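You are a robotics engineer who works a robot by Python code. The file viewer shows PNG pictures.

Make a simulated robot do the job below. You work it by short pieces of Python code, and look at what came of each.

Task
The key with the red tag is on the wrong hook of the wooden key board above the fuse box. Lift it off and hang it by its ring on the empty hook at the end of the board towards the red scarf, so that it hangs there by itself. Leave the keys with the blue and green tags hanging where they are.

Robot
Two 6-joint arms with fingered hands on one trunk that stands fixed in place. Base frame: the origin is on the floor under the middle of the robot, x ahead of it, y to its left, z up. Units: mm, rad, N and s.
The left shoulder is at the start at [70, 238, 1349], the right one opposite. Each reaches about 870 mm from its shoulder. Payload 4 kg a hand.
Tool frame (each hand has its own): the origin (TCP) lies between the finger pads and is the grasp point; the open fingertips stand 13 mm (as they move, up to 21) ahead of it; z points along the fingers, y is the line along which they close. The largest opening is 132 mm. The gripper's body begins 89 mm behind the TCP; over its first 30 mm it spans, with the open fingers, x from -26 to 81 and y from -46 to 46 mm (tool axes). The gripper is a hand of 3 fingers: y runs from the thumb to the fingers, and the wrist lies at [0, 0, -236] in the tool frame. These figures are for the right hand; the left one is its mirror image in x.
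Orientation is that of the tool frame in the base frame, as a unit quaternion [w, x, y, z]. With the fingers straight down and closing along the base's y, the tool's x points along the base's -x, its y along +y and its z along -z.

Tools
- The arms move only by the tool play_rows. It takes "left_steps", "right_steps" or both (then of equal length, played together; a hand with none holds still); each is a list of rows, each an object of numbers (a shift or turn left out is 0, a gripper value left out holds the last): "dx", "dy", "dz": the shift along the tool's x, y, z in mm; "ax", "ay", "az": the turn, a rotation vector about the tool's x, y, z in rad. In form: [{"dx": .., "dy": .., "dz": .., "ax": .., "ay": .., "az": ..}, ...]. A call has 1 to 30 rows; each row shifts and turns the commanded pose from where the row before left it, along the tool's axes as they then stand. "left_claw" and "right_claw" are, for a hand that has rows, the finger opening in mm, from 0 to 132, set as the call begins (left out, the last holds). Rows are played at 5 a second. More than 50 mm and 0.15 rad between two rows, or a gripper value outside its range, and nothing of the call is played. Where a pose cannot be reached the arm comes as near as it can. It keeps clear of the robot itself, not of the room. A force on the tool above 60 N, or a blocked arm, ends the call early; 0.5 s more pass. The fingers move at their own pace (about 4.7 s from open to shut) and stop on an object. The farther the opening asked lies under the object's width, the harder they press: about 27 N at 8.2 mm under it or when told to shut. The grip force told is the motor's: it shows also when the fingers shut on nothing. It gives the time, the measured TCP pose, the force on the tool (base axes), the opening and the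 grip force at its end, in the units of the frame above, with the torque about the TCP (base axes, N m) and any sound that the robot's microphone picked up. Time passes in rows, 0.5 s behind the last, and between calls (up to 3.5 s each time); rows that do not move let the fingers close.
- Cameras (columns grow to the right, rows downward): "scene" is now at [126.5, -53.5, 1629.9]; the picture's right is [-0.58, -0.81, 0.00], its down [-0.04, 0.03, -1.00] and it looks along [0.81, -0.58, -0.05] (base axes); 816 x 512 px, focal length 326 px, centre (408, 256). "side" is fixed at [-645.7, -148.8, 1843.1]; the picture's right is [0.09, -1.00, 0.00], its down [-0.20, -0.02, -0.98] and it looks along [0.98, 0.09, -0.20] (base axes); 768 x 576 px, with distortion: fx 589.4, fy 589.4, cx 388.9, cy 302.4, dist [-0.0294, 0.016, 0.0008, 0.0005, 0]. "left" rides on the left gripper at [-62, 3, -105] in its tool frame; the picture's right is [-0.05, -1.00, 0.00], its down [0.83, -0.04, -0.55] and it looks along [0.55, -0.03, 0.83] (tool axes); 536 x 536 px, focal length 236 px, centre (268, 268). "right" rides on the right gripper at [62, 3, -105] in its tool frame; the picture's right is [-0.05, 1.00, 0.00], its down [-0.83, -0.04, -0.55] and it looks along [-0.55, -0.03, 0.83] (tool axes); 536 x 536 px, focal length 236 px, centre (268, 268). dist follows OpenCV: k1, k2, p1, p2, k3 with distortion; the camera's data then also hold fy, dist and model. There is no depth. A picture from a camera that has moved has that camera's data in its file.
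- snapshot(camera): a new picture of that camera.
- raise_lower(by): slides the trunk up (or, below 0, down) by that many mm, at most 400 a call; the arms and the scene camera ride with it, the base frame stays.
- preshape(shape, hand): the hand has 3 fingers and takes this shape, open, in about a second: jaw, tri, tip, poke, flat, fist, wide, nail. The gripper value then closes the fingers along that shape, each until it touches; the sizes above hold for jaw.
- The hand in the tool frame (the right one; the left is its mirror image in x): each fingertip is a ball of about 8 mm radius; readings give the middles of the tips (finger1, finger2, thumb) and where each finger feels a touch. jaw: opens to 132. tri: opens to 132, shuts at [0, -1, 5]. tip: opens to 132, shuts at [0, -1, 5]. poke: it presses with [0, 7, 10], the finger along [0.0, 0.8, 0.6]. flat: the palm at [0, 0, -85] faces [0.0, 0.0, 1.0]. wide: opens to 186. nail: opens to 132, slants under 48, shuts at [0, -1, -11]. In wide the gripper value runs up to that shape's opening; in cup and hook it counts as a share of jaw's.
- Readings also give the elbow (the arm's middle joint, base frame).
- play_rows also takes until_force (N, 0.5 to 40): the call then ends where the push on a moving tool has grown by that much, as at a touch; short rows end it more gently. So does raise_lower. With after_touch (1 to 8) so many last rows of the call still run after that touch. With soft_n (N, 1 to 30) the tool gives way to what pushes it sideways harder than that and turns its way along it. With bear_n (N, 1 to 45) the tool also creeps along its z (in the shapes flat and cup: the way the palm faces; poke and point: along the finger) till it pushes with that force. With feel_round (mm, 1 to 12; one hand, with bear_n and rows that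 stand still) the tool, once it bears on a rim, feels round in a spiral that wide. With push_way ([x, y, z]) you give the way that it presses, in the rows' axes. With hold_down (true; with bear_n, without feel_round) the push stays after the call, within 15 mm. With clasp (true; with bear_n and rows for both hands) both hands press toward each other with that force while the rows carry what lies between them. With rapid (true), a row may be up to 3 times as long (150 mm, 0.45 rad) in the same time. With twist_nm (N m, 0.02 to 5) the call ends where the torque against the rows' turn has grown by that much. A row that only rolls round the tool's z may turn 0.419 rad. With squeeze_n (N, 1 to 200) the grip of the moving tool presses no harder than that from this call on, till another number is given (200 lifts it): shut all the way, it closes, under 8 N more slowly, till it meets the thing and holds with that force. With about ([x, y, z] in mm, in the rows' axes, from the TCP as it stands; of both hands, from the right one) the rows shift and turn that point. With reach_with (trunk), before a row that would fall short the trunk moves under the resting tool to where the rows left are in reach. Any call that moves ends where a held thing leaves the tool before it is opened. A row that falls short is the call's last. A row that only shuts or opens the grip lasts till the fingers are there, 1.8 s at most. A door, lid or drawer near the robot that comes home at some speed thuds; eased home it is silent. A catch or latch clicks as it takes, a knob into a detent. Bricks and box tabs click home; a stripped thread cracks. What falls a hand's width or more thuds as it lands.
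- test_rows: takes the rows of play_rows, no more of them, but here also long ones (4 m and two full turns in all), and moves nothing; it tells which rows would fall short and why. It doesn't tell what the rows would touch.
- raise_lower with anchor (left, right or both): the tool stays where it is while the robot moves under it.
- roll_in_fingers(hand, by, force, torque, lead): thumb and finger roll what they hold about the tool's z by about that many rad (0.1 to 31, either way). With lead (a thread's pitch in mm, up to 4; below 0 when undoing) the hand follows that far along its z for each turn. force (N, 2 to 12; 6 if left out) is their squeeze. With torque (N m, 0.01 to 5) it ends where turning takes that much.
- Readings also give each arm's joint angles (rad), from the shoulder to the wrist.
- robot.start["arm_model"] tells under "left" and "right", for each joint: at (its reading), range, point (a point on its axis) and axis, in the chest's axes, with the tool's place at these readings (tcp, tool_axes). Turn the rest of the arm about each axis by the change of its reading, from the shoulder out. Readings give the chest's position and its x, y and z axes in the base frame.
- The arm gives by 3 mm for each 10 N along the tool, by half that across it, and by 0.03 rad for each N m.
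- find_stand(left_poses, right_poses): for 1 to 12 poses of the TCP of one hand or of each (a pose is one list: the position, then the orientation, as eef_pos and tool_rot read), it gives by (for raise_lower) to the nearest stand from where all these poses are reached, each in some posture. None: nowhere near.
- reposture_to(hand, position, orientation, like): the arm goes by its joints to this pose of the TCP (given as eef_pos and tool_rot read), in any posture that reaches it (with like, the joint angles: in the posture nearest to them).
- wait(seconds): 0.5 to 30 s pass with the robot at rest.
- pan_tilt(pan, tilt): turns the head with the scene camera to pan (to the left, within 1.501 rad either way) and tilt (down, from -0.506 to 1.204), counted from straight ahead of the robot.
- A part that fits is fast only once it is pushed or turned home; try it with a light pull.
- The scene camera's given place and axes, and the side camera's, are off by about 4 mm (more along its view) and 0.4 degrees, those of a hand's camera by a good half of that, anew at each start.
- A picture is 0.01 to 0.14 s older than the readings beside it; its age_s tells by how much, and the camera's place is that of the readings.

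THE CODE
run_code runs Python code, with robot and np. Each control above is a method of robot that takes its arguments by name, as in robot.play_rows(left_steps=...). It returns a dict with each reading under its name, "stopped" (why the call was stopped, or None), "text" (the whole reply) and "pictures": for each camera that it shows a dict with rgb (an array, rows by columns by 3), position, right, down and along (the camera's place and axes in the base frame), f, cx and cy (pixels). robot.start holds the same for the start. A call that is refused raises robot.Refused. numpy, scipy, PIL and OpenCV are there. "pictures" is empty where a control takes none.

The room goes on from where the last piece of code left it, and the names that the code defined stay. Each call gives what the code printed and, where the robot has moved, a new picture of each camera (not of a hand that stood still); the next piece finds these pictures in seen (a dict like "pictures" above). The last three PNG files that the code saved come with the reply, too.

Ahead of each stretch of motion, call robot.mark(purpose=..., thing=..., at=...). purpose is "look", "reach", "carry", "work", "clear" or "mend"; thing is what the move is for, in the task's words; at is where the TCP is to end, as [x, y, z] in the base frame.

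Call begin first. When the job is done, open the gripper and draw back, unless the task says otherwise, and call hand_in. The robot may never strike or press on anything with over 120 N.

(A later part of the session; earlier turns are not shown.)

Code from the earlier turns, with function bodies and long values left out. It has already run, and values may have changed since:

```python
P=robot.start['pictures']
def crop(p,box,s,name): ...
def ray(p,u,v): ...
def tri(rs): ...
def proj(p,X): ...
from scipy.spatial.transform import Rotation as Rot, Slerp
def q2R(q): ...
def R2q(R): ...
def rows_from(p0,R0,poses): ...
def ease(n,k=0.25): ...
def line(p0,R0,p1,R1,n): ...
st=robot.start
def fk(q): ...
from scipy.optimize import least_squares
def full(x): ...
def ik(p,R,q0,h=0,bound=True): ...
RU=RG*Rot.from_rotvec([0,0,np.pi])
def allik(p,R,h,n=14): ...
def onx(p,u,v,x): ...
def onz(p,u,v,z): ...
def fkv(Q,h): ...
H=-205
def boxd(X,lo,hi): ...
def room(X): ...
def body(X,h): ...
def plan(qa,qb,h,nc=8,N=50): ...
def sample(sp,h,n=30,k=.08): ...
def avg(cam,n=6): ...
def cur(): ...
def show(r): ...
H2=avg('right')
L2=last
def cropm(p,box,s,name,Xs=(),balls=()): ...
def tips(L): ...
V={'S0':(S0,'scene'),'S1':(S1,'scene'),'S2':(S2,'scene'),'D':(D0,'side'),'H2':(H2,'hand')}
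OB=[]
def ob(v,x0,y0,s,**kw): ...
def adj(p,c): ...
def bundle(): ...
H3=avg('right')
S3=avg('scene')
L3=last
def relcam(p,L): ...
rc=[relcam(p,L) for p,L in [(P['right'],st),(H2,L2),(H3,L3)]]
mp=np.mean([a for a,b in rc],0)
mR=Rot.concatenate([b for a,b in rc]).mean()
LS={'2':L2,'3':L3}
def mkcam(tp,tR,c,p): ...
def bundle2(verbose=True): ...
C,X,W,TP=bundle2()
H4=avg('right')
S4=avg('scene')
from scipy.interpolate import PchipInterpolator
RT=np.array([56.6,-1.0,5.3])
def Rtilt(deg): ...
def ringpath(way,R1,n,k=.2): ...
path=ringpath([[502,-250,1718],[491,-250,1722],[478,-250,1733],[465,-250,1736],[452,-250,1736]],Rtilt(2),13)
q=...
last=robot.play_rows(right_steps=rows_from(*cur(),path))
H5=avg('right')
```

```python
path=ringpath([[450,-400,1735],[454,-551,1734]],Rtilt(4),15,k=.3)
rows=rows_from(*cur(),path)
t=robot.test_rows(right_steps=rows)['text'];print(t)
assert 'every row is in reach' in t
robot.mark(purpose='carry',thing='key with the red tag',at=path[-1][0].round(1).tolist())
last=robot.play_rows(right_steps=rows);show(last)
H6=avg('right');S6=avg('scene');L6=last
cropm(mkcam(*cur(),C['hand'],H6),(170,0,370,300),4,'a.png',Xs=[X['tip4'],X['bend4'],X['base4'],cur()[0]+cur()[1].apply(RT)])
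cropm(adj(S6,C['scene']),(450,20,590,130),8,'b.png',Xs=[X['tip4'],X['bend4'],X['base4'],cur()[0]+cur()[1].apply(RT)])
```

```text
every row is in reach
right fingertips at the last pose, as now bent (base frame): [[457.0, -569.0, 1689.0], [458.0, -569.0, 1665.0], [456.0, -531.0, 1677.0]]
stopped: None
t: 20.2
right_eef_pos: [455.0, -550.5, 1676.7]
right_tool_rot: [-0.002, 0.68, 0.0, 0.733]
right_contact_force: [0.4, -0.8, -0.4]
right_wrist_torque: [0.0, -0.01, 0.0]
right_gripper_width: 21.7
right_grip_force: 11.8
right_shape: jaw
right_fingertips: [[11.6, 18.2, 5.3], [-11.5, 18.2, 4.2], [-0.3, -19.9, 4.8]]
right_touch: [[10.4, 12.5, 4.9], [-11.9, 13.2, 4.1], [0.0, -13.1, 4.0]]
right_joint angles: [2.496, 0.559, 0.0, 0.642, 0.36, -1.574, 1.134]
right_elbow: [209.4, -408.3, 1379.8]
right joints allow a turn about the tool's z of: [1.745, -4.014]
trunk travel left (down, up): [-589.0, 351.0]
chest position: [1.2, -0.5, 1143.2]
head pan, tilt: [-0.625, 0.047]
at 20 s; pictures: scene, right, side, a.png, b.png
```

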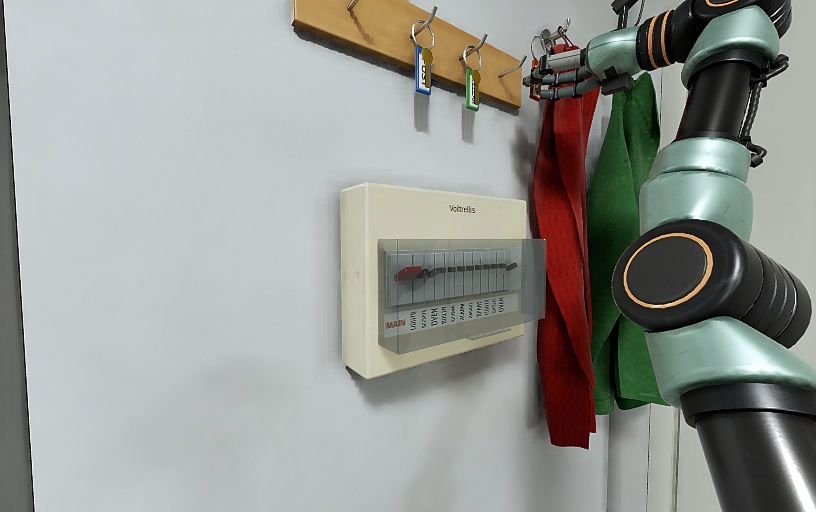

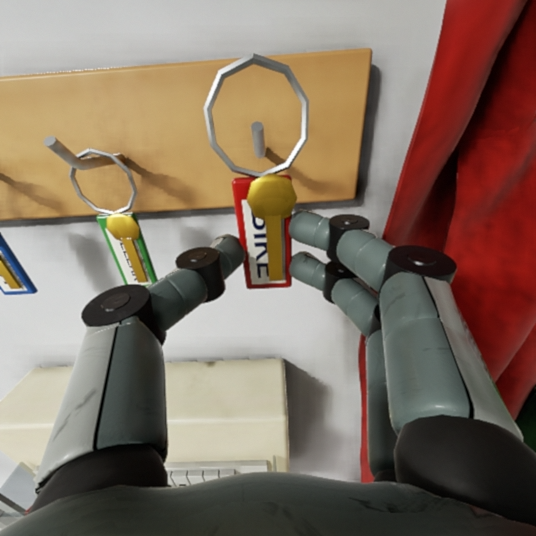

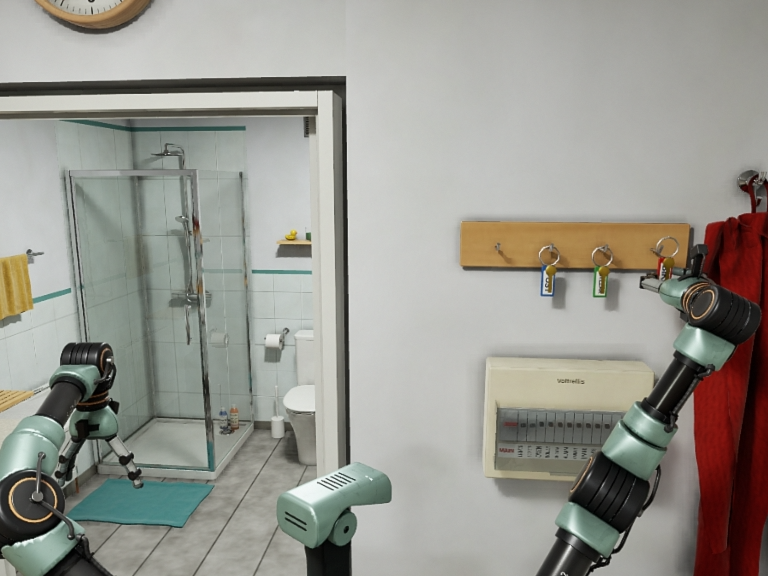

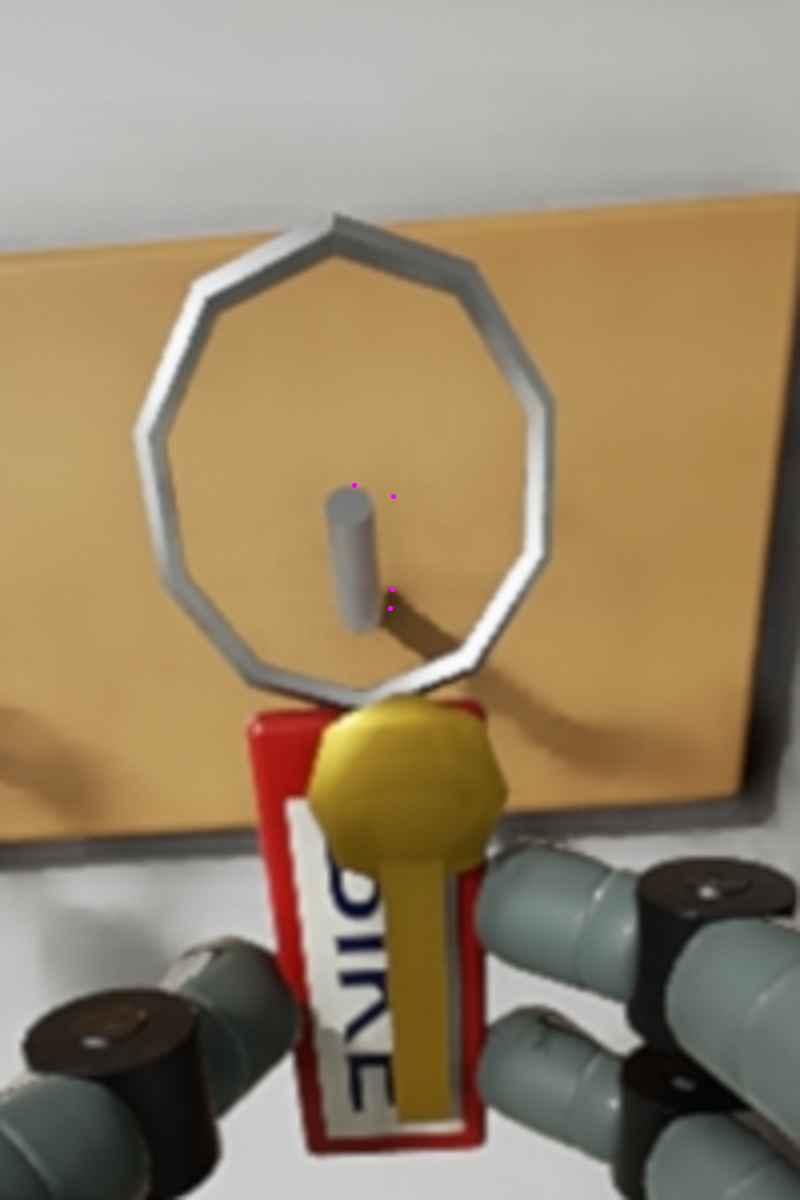

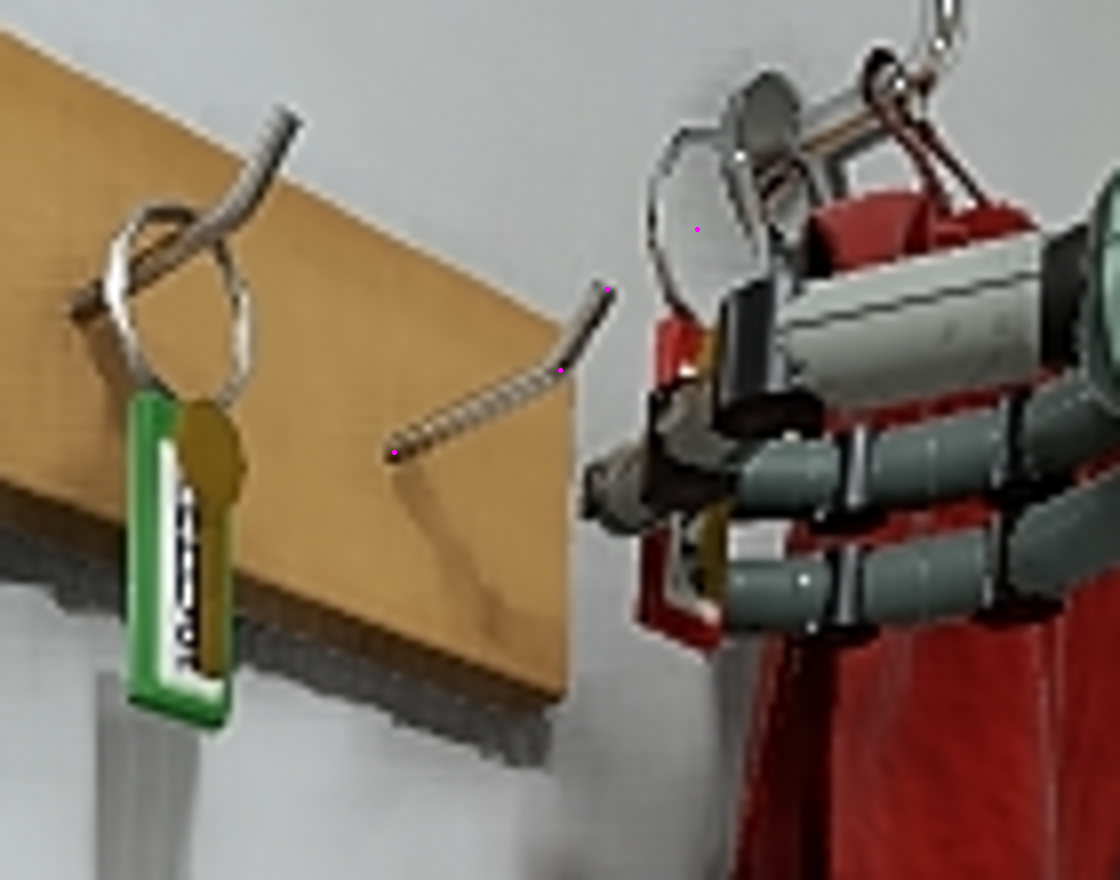

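```python
W6=mkcam(*cur(),C['hand'],H6)
print(tri([ray(W6,170+348/4,506/4),ray(adj(S6,C['scene']),450+605/8,20+290/8)]))
path=ringpath([[476,-549.3,1732],[490,-549.3,1721],[502,-549.3,1717],[506,-549.3,1709]],Rtilt(1.5),14,k=.25)
rows=rows_from(*cur(),path)
t=robot.test_rows(right_steps=rows)['text'];print(t)
assert 'every row is in reach' in t
robot.mark(purpose='carry',thing='key with the red tag',at=path[-1][0].round(1).tolist())
last=robot.play_rows(right_steps=rows,until_force=5);show(last)
H7=avg('right');S7=avg('scene');L7=last
cropm(H7,(170,0,370,300),4,'a.png')
cropm(S7,(450,20,590,130),8,'b.png')
```

```text
(array([ 477.191, -548.464, 1731.506]), [1.0, 1.0])
every row is in reach
right fingertips at the last pose, as now bent (base frame): [[504.0, -569.0, 1664.0], [505.0, -569.0, 1640.0], [504.0, -531.0, 1652.0]]
stopped: None
t: 23.6
right_eef_pos: [498.9, -549.9, 1652.3]
right_tool_rot: [0.002, 0.699, 0.004, 0.715]
right_contact_force: [0.8, -0.4, -0.2]
right_wrist_torque: [0.02, -0.02, -0.01]
right_gripper_width: 21.6
right_grip_force: 11.7
right_shape: jaw
right_fingertips: [[11.6, 18.2, 5.3], [-11.5, 18.2, 4.2], [-0.3, -19.9, 4.8]]
right_touch: [[12.1, 13.0, 5.0], [-10.8, 12.8, 5.4], [0.5, -13.5, 4.4]]
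right_joint angles: [2.419, 0.557, 0.0, 0.628, 0.368, -1.538, 1.122]
right_elbow: [226.1, -405.7, 1369.8]
right joints allow a turn about the tool's z of: [1.745, -4.014]
trunk travel left (down, up): [-589.0, 351.0]
chest position: [1.0, -0.5, 1143.2]
head pan, tilt: [-0.625, 0.047]
at 24 s; pictures: scene, right, side, a.png, b.png
```

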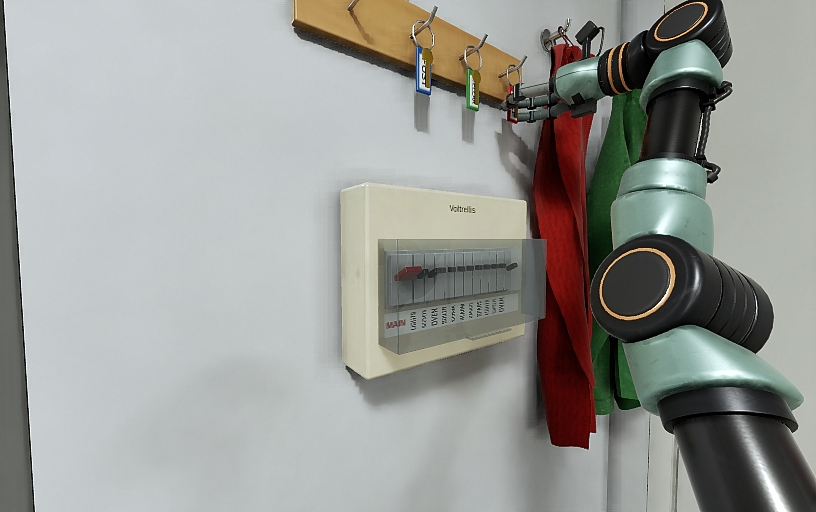

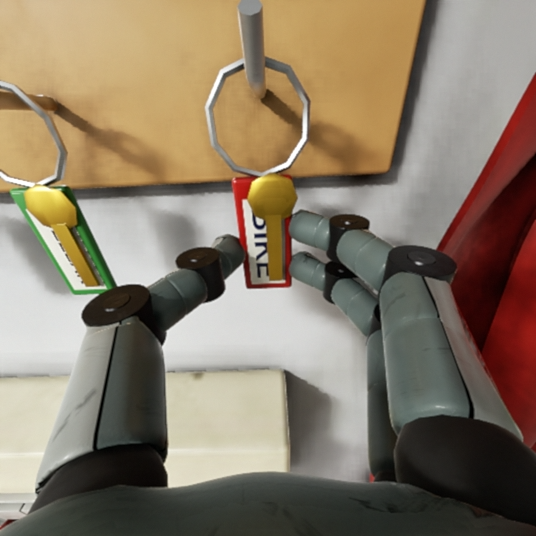

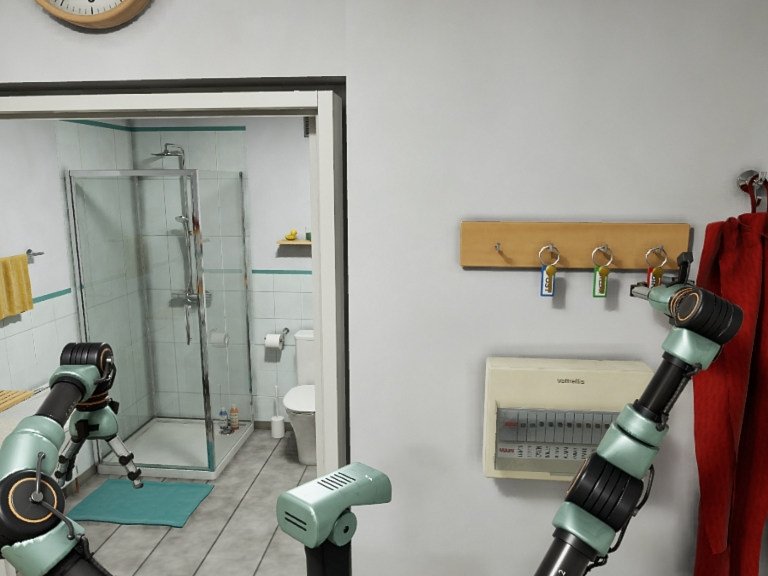

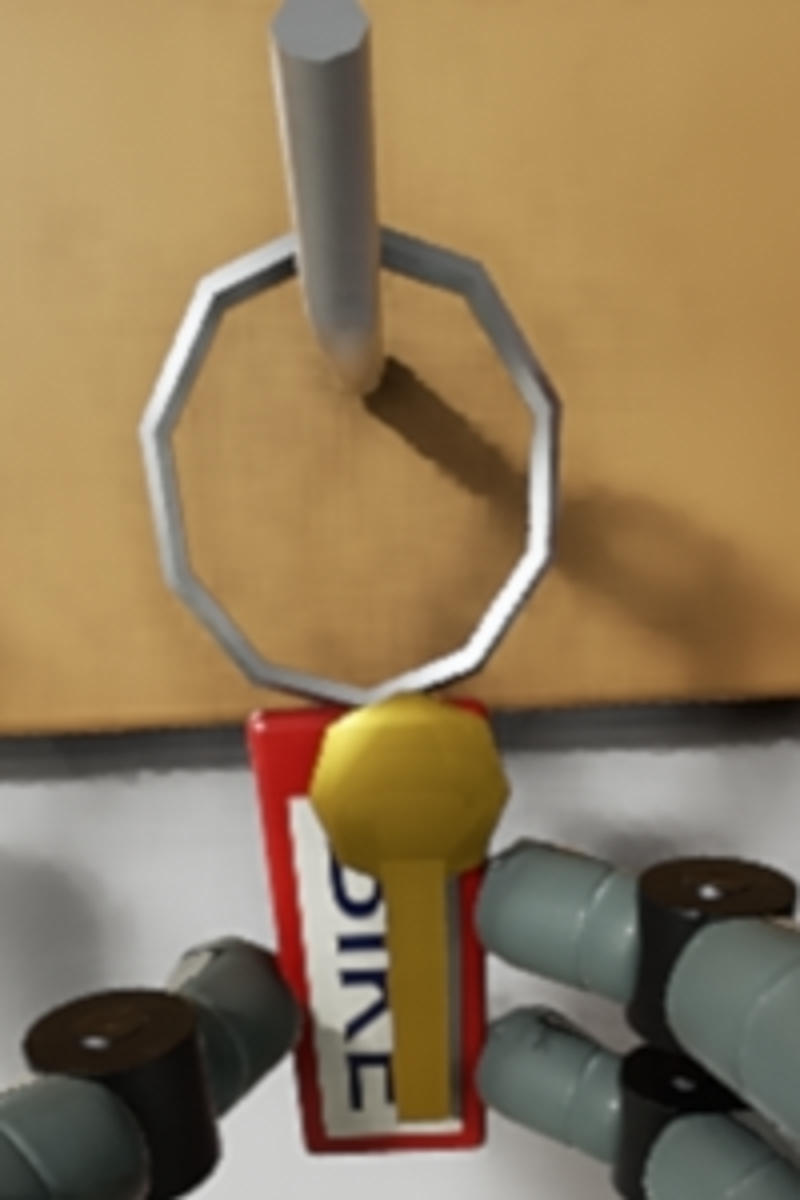

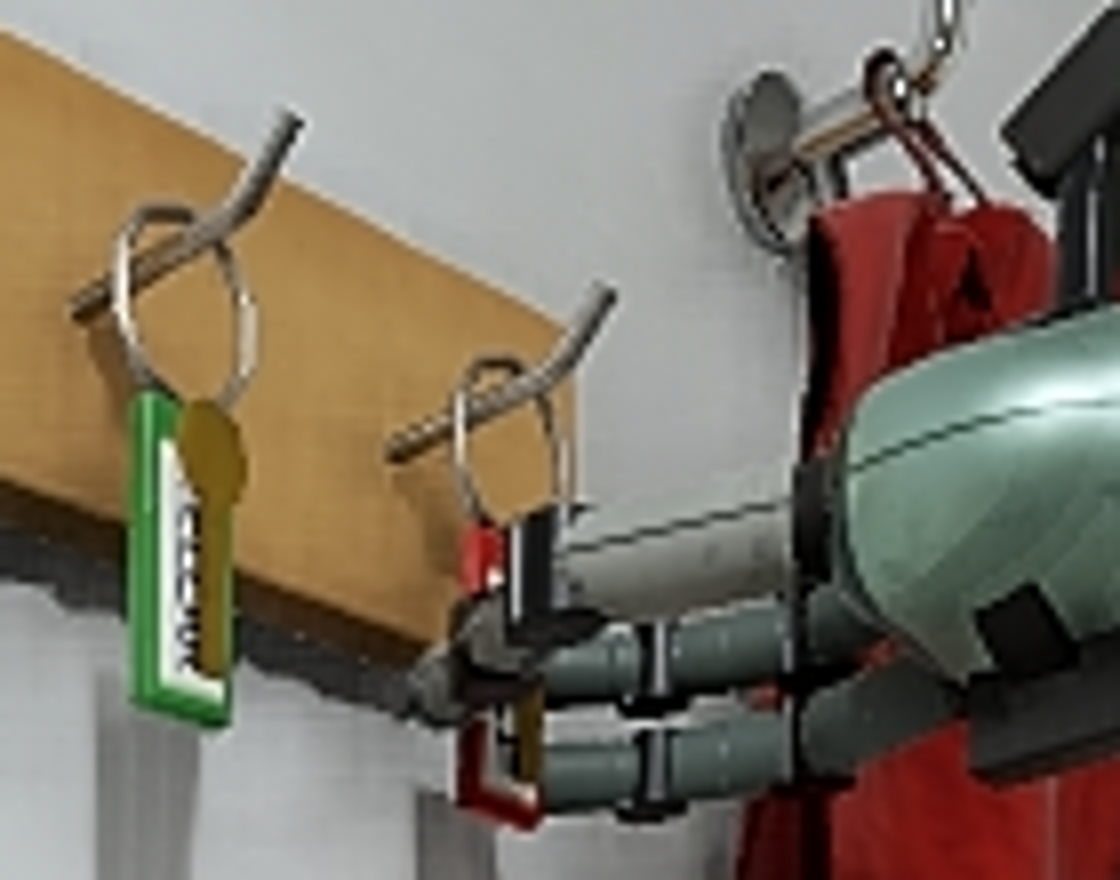

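```python
E=np.array([375,-545,1635.])
rows=[{'dz':0}]*4+rows_from(*cur(),line(*cur(),E,Rtilt(3),9))
t=robot.test_rows(right_steps=rows)['text'];print(t)
assert 'every row is in reach' in t
robot.mark(purpose='clear',thing='key with the red tag',at=E.tolist())
last=robot.play_rows(right_steps=rows,right_claw=54);show(last)
H8=avg('right');S8=avg('scene');D8=avg('side')
cropm(S8,(320,0,560,140),5,'a.png')
cropm(H8,(0,20,400,260),3,'b.png')
```

```text
every row is in reach
right fingertips at the last pose, as now bent (base frame): [[380.0, -563.0, 1647.0], [381.0, -563.0, 1623.0], [380.0, -525.0, 1635.0]]
stopped: None
t: 27.6
right_eef_pos: [375.0, -545.4, 1634.2]
right_tool_rot: [0.001, 0.688, -0.004, 0.726]
right_contact_force: [0.1, -0.6, -0.5]
right_wrist_torque: [0.01, 0.02, 0.0]
right_gripper_width: 52.2
right_grip_force: 0.0
right_shape: jaw
right_fingertips: [[11.9, 34.2, 5.1], [-12.2, 35.0, 5.0], [0.4, -35.1, 4.2]]
right_joint angles: [2.335, 0.679, 0.0, 1.108, 0.522, -1.894, 1.272]
right_elbow: [226.9, -439.0, 1337.6]
right joints allow a turn about the tool's z of: [1.745, -4.189]
trunk travel left (down, up): [-589.0, 351.0]
chest position: [0.9, -0.5, 1143.2]
head pan, tilt: [-0.625, 0.047]
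at 28 s; pictures: scene, right, side, a.png, b.png
```

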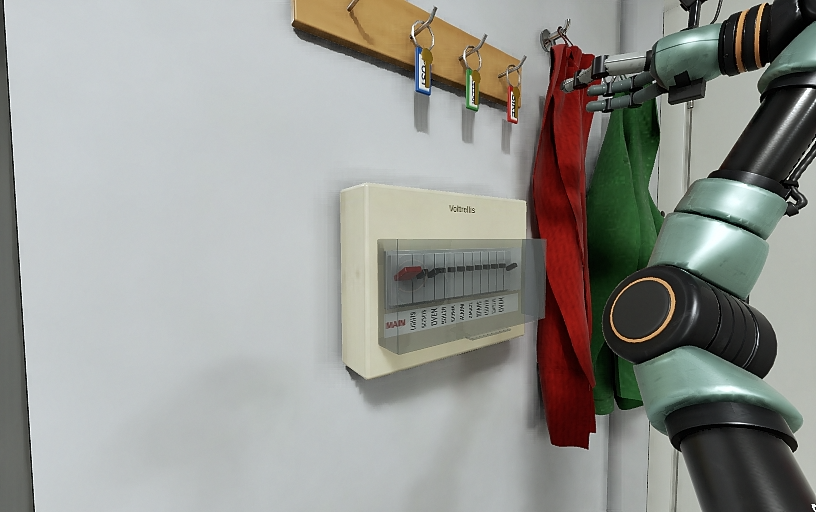

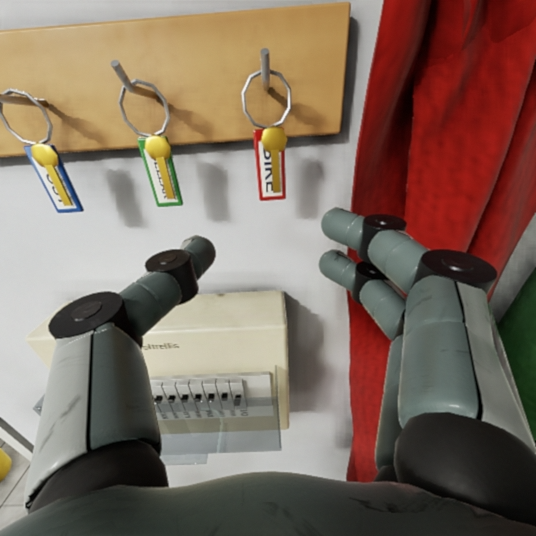

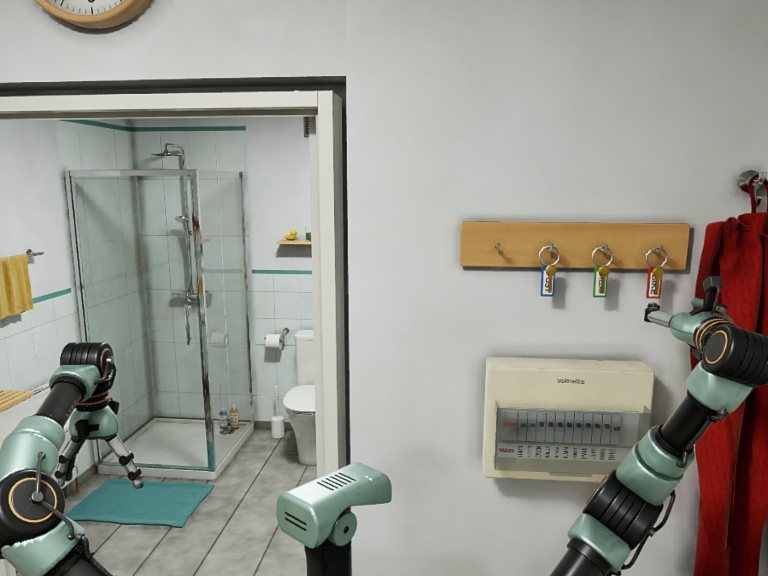

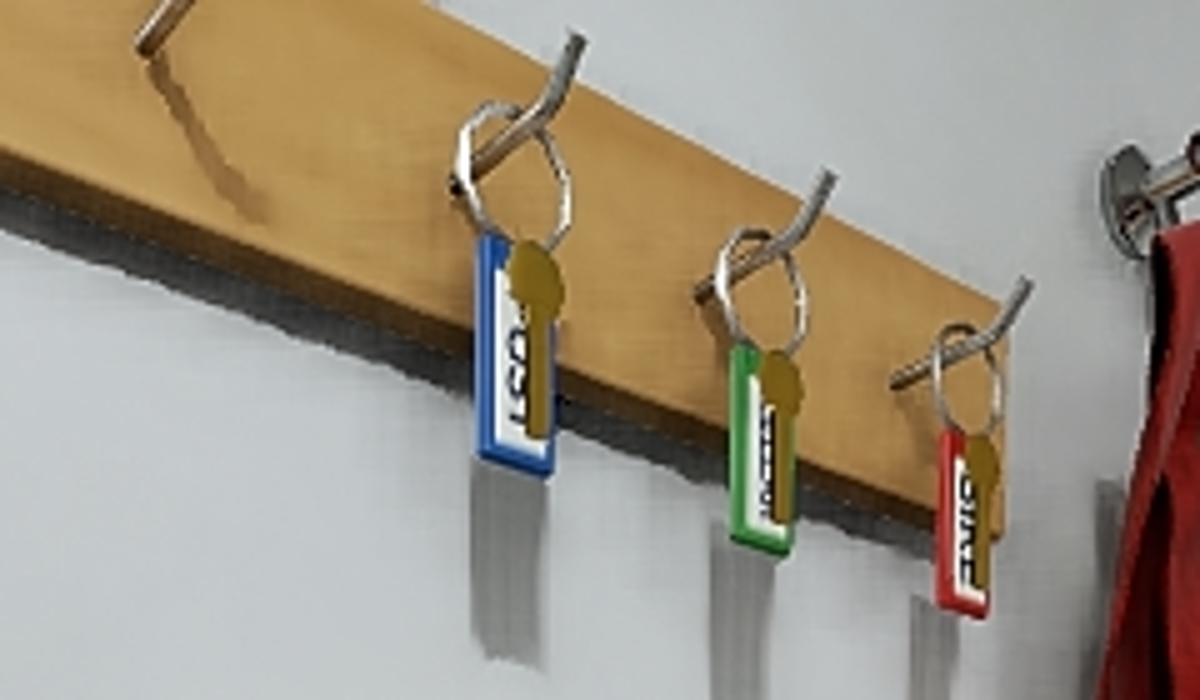

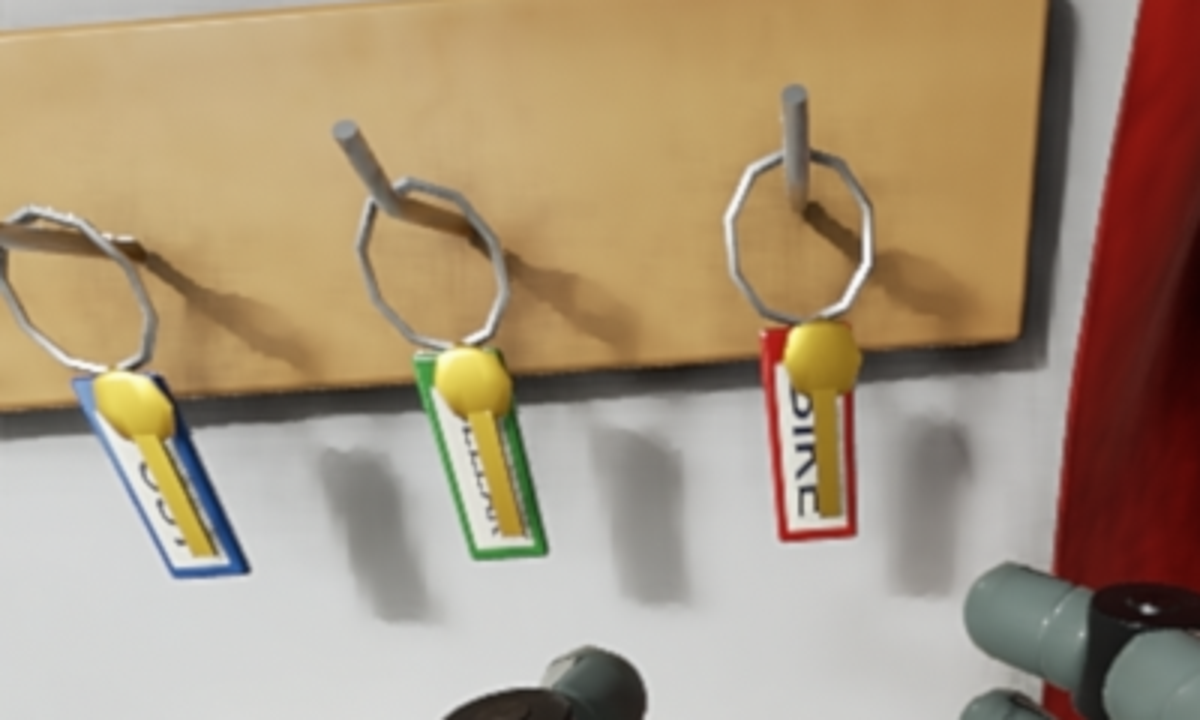

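Request:
hand_in()

```text
Handed in.
```

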